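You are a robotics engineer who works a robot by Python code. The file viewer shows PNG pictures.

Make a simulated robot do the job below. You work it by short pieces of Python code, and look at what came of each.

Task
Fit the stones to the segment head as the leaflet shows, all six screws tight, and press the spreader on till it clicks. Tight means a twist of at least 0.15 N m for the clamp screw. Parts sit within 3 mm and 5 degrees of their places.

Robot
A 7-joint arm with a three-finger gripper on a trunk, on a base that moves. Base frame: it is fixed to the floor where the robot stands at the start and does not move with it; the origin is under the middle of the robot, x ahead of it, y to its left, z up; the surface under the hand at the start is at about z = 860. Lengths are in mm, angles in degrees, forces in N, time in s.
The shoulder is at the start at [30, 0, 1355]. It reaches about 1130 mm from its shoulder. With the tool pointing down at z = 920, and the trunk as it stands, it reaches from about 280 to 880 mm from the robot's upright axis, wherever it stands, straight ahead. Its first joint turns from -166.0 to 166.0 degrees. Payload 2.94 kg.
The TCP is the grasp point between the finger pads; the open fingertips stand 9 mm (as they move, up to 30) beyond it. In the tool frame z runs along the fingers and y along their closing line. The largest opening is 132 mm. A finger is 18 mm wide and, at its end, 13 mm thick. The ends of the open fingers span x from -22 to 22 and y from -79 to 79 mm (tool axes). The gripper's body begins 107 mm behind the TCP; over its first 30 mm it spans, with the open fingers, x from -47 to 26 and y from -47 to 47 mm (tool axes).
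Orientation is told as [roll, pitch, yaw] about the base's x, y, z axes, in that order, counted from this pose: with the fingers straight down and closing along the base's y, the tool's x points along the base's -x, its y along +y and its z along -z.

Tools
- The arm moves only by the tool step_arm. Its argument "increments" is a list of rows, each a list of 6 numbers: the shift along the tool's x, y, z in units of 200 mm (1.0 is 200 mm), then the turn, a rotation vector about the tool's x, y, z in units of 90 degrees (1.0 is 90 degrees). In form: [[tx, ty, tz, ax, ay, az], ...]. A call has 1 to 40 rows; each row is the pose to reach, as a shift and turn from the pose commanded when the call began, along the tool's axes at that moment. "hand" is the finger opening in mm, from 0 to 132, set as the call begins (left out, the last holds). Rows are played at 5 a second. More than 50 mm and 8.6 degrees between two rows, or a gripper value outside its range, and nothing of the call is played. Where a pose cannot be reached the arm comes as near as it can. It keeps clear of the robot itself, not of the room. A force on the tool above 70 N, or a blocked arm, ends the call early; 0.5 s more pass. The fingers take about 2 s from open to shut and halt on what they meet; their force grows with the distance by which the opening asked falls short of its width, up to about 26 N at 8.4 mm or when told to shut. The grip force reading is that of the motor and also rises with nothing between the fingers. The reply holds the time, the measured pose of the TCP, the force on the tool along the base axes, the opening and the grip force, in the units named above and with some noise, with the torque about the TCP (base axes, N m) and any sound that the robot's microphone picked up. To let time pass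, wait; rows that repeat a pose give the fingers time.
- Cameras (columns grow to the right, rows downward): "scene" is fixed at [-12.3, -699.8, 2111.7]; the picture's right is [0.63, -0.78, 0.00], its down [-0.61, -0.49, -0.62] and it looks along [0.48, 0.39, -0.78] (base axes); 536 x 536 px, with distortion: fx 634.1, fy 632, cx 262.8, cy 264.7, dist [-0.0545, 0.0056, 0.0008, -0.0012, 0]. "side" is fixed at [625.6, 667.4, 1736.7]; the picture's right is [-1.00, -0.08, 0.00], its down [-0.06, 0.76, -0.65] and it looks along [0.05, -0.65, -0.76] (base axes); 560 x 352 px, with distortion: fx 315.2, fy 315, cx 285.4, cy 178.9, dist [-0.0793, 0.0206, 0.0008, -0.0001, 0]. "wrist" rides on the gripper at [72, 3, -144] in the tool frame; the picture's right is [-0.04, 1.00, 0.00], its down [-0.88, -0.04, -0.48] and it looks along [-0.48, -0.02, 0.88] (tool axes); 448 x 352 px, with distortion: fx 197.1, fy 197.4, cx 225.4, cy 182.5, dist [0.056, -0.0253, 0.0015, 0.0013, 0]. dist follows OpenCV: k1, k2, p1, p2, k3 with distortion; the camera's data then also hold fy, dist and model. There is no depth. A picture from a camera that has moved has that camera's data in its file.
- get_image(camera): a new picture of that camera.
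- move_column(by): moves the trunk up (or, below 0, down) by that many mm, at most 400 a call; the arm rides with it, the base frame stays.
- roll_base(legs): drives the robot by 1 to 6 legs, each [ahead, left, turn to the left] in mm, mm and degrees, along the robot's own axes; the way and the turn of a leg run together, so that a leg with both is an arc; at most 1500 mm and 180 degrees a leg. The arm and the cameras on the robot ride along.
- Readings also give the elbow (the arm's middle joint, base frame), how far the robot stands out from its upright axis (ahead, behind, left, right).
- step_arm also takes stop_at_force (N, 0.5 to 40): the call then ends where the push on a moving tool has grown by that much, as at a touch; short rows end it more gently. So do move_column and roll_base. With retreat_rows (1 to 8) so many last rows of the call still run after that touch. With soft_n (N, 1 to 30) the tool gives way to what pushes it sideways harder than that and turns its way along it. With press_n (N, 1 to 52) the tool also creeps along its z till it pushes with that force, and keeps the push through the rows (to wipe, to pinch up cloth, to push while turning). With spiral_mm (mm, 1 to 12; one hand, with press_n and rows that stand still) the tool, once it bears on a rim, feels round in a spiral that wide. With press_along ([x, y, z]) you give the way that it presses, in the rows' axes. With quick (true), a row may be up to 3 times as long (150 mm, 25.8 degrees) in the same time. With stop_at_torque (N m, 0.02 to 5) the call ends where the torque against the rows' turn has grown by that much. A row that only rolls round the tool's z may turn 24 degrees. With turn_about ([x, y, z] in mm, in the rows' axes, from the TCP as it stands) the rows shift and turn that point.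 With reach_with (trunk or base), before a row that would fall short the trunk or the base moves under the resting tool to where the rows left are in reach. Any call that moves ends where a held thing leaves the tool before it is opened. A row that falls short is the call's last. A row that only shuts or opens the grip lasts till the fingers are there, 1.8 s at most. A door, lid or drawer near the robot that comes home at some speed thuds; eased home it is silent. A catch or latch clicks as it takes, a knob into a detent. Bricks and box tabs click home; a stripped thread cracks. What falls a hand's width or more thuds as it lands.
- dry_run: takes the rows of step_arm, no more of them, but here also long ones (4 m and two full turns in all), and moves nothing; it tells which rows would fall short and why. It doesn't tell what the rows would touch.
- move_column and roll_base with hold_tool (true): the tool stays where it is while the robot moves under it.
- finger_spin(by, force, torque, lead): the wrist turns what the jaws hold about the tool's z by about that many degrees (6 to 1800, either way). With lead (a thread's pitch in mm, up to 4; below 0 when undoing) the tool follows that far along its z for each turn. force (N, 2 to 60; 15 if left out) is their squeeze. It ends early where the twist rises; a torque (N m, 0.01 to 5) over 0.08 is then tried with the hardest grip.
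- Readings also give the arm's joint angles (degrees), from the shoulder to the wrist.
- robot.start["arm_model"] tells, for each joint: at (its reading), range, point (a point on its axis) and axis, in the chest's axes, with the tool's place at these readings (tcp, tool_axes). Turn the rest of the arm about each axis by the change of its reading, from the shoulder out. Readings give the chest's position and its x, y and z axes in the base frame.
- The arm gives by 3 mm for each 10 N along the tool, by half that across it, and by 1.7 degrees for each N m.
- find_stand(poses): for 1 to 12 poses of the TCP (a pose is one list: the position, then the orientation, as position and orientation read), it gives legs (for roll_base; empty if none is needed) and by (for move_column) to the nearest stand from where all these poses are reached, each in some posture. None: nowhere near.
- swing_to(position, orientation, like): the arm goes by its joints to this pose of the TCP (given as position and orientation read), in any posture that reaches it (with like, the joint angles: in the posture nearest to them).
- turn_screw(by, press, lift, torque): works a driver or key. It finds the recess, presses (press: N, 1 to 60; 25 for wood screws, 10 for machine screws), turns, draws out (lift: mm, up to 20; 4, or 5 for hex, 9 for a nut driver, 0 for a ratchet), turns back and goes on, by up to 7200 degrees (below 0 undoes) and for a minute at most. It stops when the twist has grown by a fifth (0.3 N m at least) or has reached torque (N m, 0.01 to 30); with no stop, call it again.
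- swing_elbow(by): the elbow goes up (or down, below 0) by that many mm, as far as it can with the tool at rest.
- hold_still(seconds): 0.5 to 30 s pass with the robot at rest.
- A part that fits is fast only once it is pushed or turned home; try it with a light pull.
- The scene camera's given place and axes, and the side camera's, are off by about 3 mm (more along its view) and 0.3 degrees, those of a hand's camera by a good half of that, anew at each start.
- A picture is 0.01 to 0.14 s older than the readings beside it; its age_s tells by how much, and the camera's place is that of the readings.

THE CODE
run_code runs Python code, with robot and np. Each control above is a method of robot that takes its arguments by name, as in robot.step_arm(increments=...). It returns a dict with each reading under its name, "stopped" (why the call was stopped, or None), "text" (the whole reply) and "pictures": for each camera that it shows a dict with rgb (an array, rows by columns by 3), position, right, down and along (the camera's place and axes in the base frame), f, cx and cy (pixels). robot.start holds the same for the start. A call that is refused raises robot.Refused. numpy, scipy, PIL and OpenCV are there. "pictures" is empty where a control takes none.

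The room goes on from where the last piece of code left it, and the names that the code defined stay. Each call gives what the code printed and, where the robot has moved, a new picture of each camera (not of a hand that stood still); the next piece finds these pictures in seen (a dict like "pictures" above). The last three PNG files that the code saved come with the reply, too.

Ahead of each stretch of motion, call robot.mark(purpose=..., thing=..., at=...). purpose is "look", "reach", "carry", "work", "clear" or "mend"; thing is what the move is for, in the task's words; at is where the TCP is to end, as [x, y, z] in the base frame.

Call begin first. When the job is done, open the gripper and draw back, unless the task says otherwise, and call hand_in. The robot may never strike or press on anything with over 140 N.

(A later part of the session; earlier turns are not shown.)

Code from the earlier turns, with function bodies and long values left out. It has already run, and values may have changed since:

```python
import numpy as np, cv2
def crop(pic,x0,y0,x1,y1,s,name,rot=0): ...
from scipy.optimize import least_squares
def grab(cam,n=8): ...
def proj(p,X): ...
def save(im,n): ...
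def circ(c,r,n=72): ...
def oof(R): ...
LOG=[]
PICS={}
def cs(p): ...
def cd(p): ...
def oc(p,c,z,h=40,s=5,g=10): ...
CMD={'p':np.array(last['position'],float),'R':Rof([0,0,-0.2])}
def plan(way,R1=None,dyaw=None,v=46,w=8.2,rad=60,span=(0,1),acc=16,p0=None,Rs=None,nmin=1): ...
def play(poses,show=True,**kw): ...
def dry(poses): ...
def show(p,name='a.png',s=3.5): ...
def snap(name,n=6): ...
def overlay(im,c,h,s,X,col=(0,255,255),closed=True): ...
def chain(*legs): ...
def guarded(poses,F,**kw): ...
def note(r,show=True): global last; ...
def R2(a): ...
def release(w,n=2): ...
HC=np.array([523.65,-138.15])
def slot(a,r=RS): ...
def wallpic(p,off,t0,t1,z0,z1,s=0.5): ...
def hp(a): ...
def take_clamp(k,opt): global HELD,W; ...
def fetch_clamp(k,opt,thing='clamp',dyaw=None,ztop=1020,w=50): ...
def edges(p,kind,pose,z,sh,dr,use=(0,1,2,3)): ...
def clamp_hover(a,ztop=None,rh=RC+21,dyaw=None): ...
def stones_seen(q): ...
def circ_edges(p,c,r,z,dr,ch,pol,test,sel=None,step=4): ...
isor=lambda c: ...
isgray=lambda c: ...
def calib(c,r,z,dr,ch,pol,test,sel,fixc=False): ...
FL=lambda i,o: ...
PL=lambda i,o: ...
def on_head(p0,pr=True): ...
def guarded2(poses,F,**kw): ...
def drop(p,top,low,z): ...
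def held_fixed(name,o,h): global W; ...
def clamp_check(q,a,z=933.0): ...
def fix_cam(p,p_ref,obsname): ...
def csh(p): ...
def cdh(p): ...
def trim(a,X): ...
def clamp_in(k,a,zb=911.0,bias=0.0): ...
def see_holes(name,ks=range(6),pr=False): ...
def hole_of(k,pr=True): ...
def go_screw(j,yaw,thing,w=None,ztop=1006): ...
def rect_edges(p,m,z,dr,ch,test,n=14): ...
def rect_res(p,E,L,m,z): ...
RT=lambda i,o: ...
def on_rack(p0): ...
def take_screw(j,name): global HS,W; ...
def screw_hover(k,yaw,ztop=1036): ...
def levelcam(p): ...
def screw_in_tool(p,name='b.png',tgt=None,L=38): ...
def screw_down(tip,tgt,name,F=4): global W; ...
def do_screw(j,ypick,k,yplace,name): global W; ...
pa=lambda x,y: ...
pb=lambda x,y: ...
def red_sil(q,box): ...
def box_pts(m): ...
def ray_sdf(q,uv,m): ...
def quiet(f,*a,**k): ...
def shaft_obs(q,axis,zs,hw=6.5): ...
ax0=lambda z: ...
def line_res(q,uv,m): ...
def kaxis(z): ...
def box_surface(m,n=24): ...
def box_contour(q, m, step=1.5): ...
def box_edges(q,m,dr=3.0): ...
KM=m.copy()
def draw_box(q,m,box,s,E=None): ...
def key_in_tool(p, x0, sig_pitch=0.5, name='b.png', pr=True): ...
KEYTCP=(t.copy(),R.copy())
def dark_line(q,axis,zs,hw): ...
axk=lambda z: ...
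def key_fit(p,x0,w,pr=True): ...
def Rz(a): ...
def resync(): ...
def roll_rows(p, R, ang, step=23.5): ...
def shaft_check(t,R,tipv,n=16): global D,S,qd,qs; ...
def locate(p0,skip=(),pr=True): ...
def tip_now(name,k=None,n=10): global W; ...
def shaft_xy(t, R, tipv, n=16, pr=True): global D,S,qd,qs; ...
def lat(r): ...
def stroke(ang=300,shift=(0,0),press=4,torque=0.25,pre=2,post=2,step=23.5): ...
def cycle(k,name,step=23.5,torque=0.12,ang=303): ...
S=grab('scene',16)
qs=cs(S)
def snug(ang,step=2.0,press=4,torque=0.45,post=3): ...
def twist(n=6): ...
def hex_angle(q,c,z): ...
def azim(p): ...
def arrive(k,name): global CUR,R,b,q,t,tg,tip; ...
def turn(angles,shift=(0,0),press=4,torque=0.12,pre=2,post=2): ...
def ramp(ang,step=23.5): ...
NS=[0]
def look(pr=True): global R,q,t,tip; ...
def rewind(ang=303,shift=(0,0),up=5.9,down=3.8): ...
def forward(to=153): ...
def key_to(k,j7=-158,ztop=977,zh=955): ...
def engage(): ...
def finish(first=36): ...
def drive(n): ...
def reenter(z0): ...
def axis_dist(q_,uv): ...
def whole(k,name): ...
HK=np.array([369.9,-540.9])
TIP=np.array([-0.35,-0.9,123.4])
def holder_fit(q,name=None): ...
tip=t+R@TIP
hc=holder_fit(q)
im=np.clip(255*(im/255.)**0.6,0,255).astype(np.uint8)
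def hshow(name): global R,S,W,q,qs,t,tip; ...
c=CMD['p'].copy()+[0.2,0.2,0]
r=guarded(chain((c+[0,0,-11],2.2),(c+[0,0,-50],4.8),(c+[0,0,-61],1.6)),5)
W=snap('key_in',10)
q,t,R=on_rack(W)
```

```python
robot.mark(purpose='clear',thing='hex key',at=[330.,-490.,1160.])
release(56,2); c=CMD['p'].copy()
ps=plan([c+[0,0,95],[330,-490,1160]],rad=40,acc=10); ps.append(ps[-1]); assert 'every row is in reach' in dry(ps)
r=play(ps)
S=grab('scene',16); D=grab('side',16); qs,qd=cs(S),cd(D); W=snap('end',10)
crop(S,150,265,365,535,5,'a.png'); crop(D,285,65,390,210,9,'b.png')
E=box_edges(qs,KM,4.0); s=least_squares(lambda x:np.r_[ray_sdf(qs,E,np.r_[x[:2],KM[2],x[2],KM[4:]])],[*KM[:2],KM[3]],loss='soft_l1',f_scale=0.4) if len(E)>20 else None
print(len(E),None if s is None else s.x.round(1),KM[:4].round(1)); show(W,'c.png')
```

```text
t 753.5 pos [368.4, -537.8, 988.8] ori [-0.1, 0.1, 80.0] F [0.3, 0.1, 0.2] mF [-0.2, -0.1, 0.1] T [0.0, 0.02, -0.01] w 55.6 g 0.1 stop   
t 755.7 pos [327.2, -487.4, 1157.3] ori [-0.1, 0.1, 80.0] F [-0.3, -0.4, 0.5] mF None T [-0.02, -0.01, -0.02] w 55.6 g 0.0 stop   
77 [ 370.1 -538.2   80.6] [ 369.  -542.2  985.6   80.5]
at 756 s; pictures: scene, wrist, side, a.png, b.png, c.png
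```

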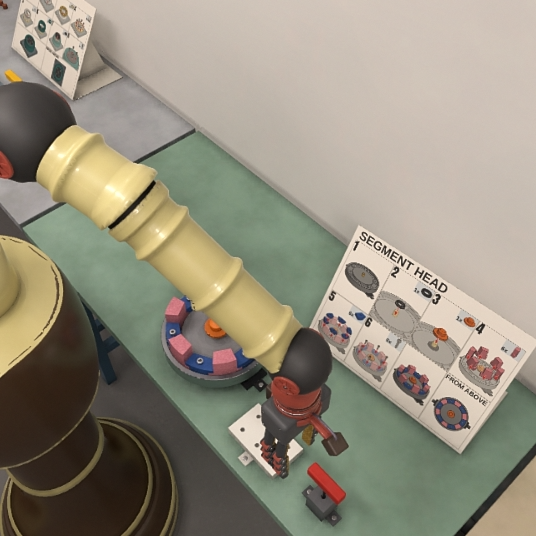

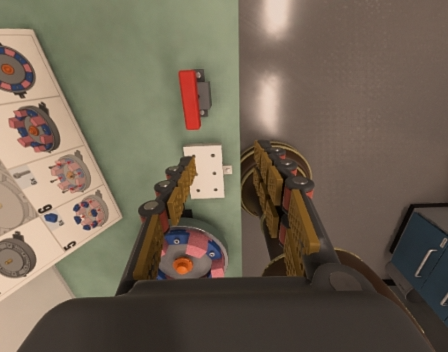

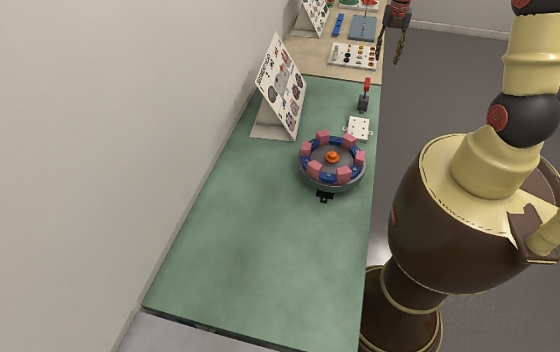

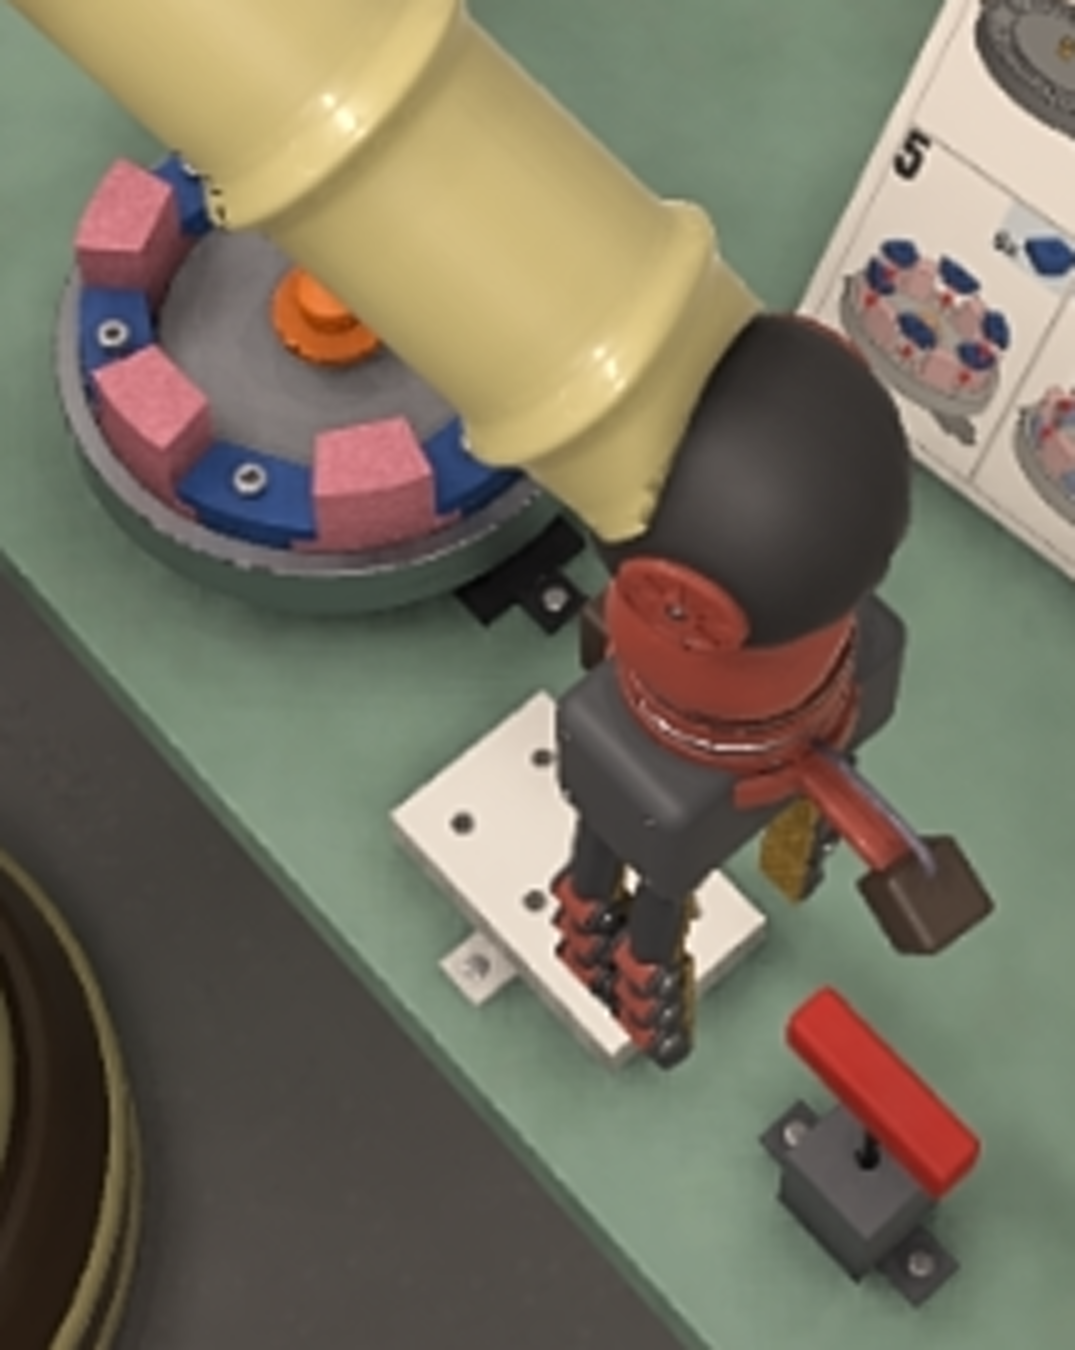

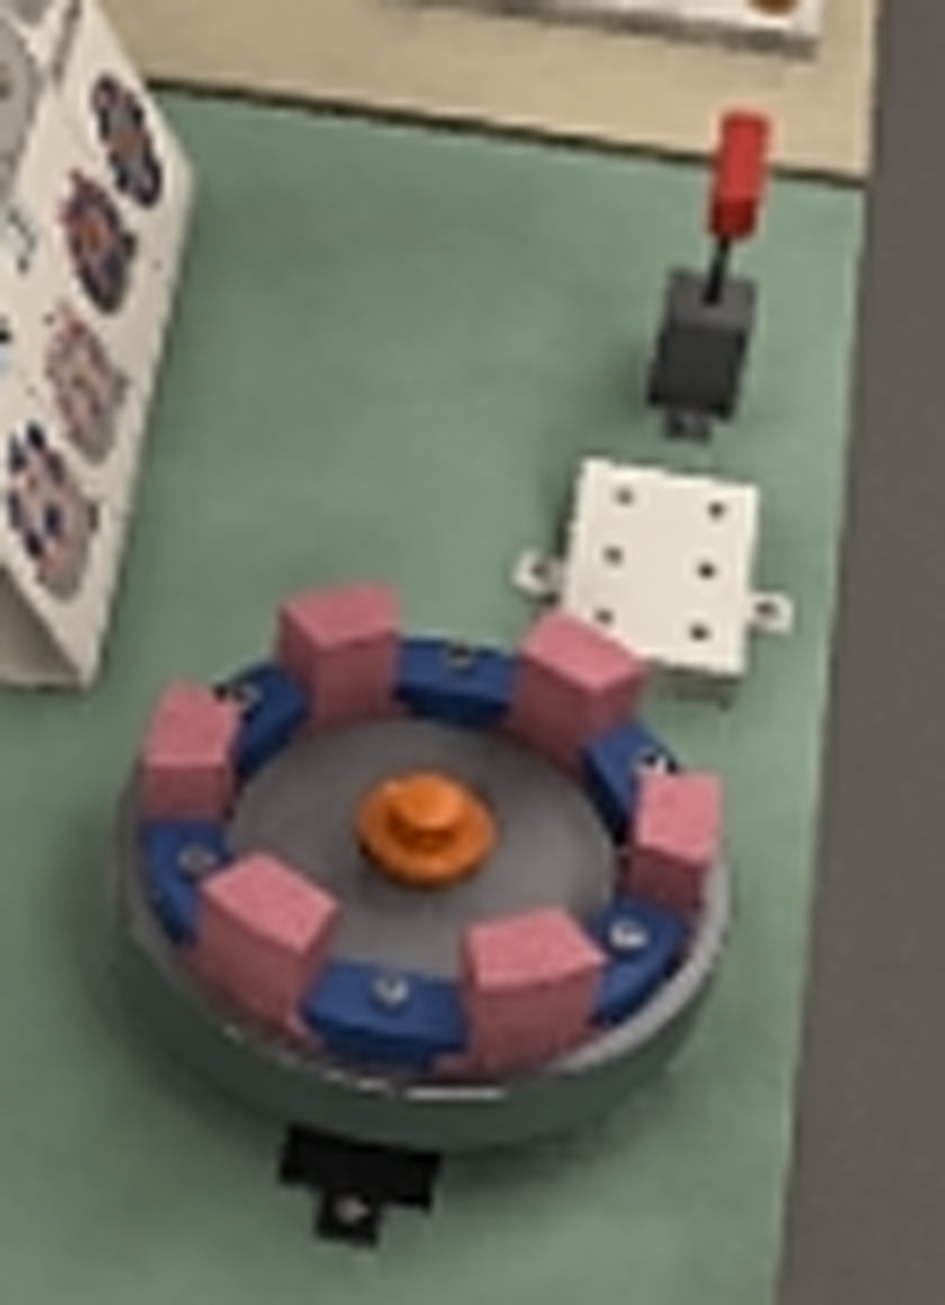

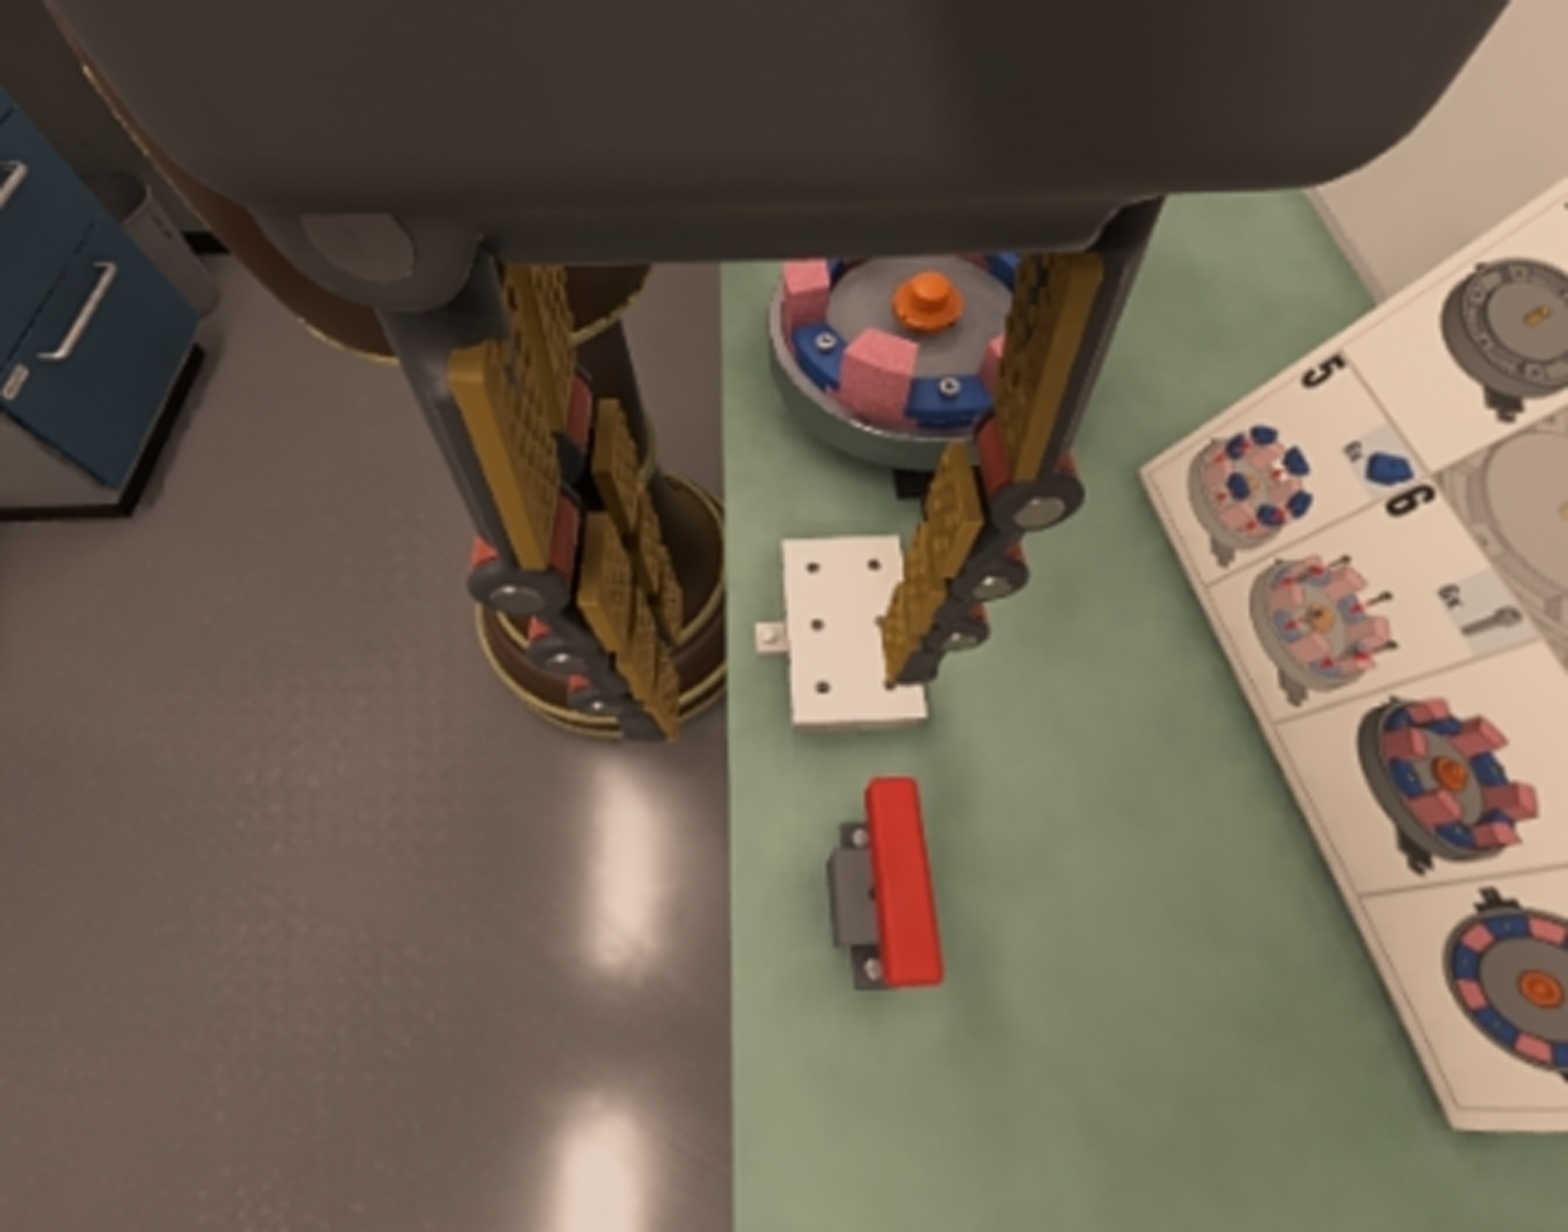

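```python
print([(l.get('clock'),l.get('heard')) for l in LOG if l.get('heard')])
ims=[]
for i in range(NS[0],NS[0]-16,-1):
    p=PICS['drv%d'%i]
    if i in (NS[0]-2,NS[0]-14,NS[0]-4):
        q_=locate(p,(3,),True)[0]
        try: print(stones_seen(q_))
        except Exception as e: print(e)
        im=oc(q_,HC,962.3,135,2.5,135)
        for k in range(6): overlay(im,HC,135,2.5,circ([*slot(50.6+60*k,97),0],4))
        ims.append(im)
save(np.hstack(ims),'a.png')
```

```text
[(41.7, 'snap')]
locate [0.03 0.55 0.74 0.08] [42, 49, 51] {2: [-0.25, 0.08], 4: [-0.22, 0.0], 5: [0.07, 0.09]} tcp [ 433.77 -173.19 1064.4 ] read [ 432.7 -172.5 1064.4] [   0.08    0.29 -132.39]
  stone 110.6 [ 96.81 110.36] 110.5 ([9, 6, 10, 0], 0.06)
  stone 170.6 [ 96.26 170.35] 170.2 ([10, 14, 10, 10], 0.09)
  stone -129.4 [  96.67 -129.03] -129.0 ([10, 8, 10, 1], 0.13)
  stone -69.4 [ 96.62 -69.64] -69.6 ([10, 14, 10, 10], 0.09)
None
locate [ 0.45  1.86 -0.08  0.17] [35, 22, 30] {0: [-0.02, -0.02], 1: [-0.04, 0.07], 4: [-0.05, -0.08], 5: [0.02, -0.04]} tcp [ 430.76 -173.3  1064.93] read [ 430.8 -174.  1064.3] [-0.3   0.02 97.08]
  stone 50.6 [96.86 50.29] 50.3 ([10, 14, 10, 10], 0.08)
  stone -129.4 [  96.4  -128.97] -128.9 ([10, 14, 10, 10], 0.13)
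  stone -69.4 [ 96.33 -69.43] -69.4 ([10, 14, 10, 10], 0.12)
  stone -9.4 [96.62 -9.48] -10.0 ([10, 14, 10, 10], 0.08)
None
locate [-1.22  2.37  1.24  0.02] [37, 22] {1: [-0.07, 0.12], 2: [0.05, 0.09]} tcp [ 616.71 -104.76 1062.37] read [ 614.8 -102.9 1061. ] [  -0.21   -0.32 -139.06]
  stone 50.6 [96.11 50.43] 50.0 ([10, 14, 10, 10], 0.15)
  stone 110.6 [ 96.76 110.65] 110.4 ([10, 14, 10, 10], 0.09)
  stone 170.6 [ 97.11 170.36] 170.0 ([4, 8, 0, 10], 0.12)
  stone -129.4 [  97.51 -129.2 ] -129.1 ([10, 14, 10, 10], 0.09)
None
at 756 s; pictures: none, as the robot has not moved
```

Request:
hand_in()

```text
Handed in.
```

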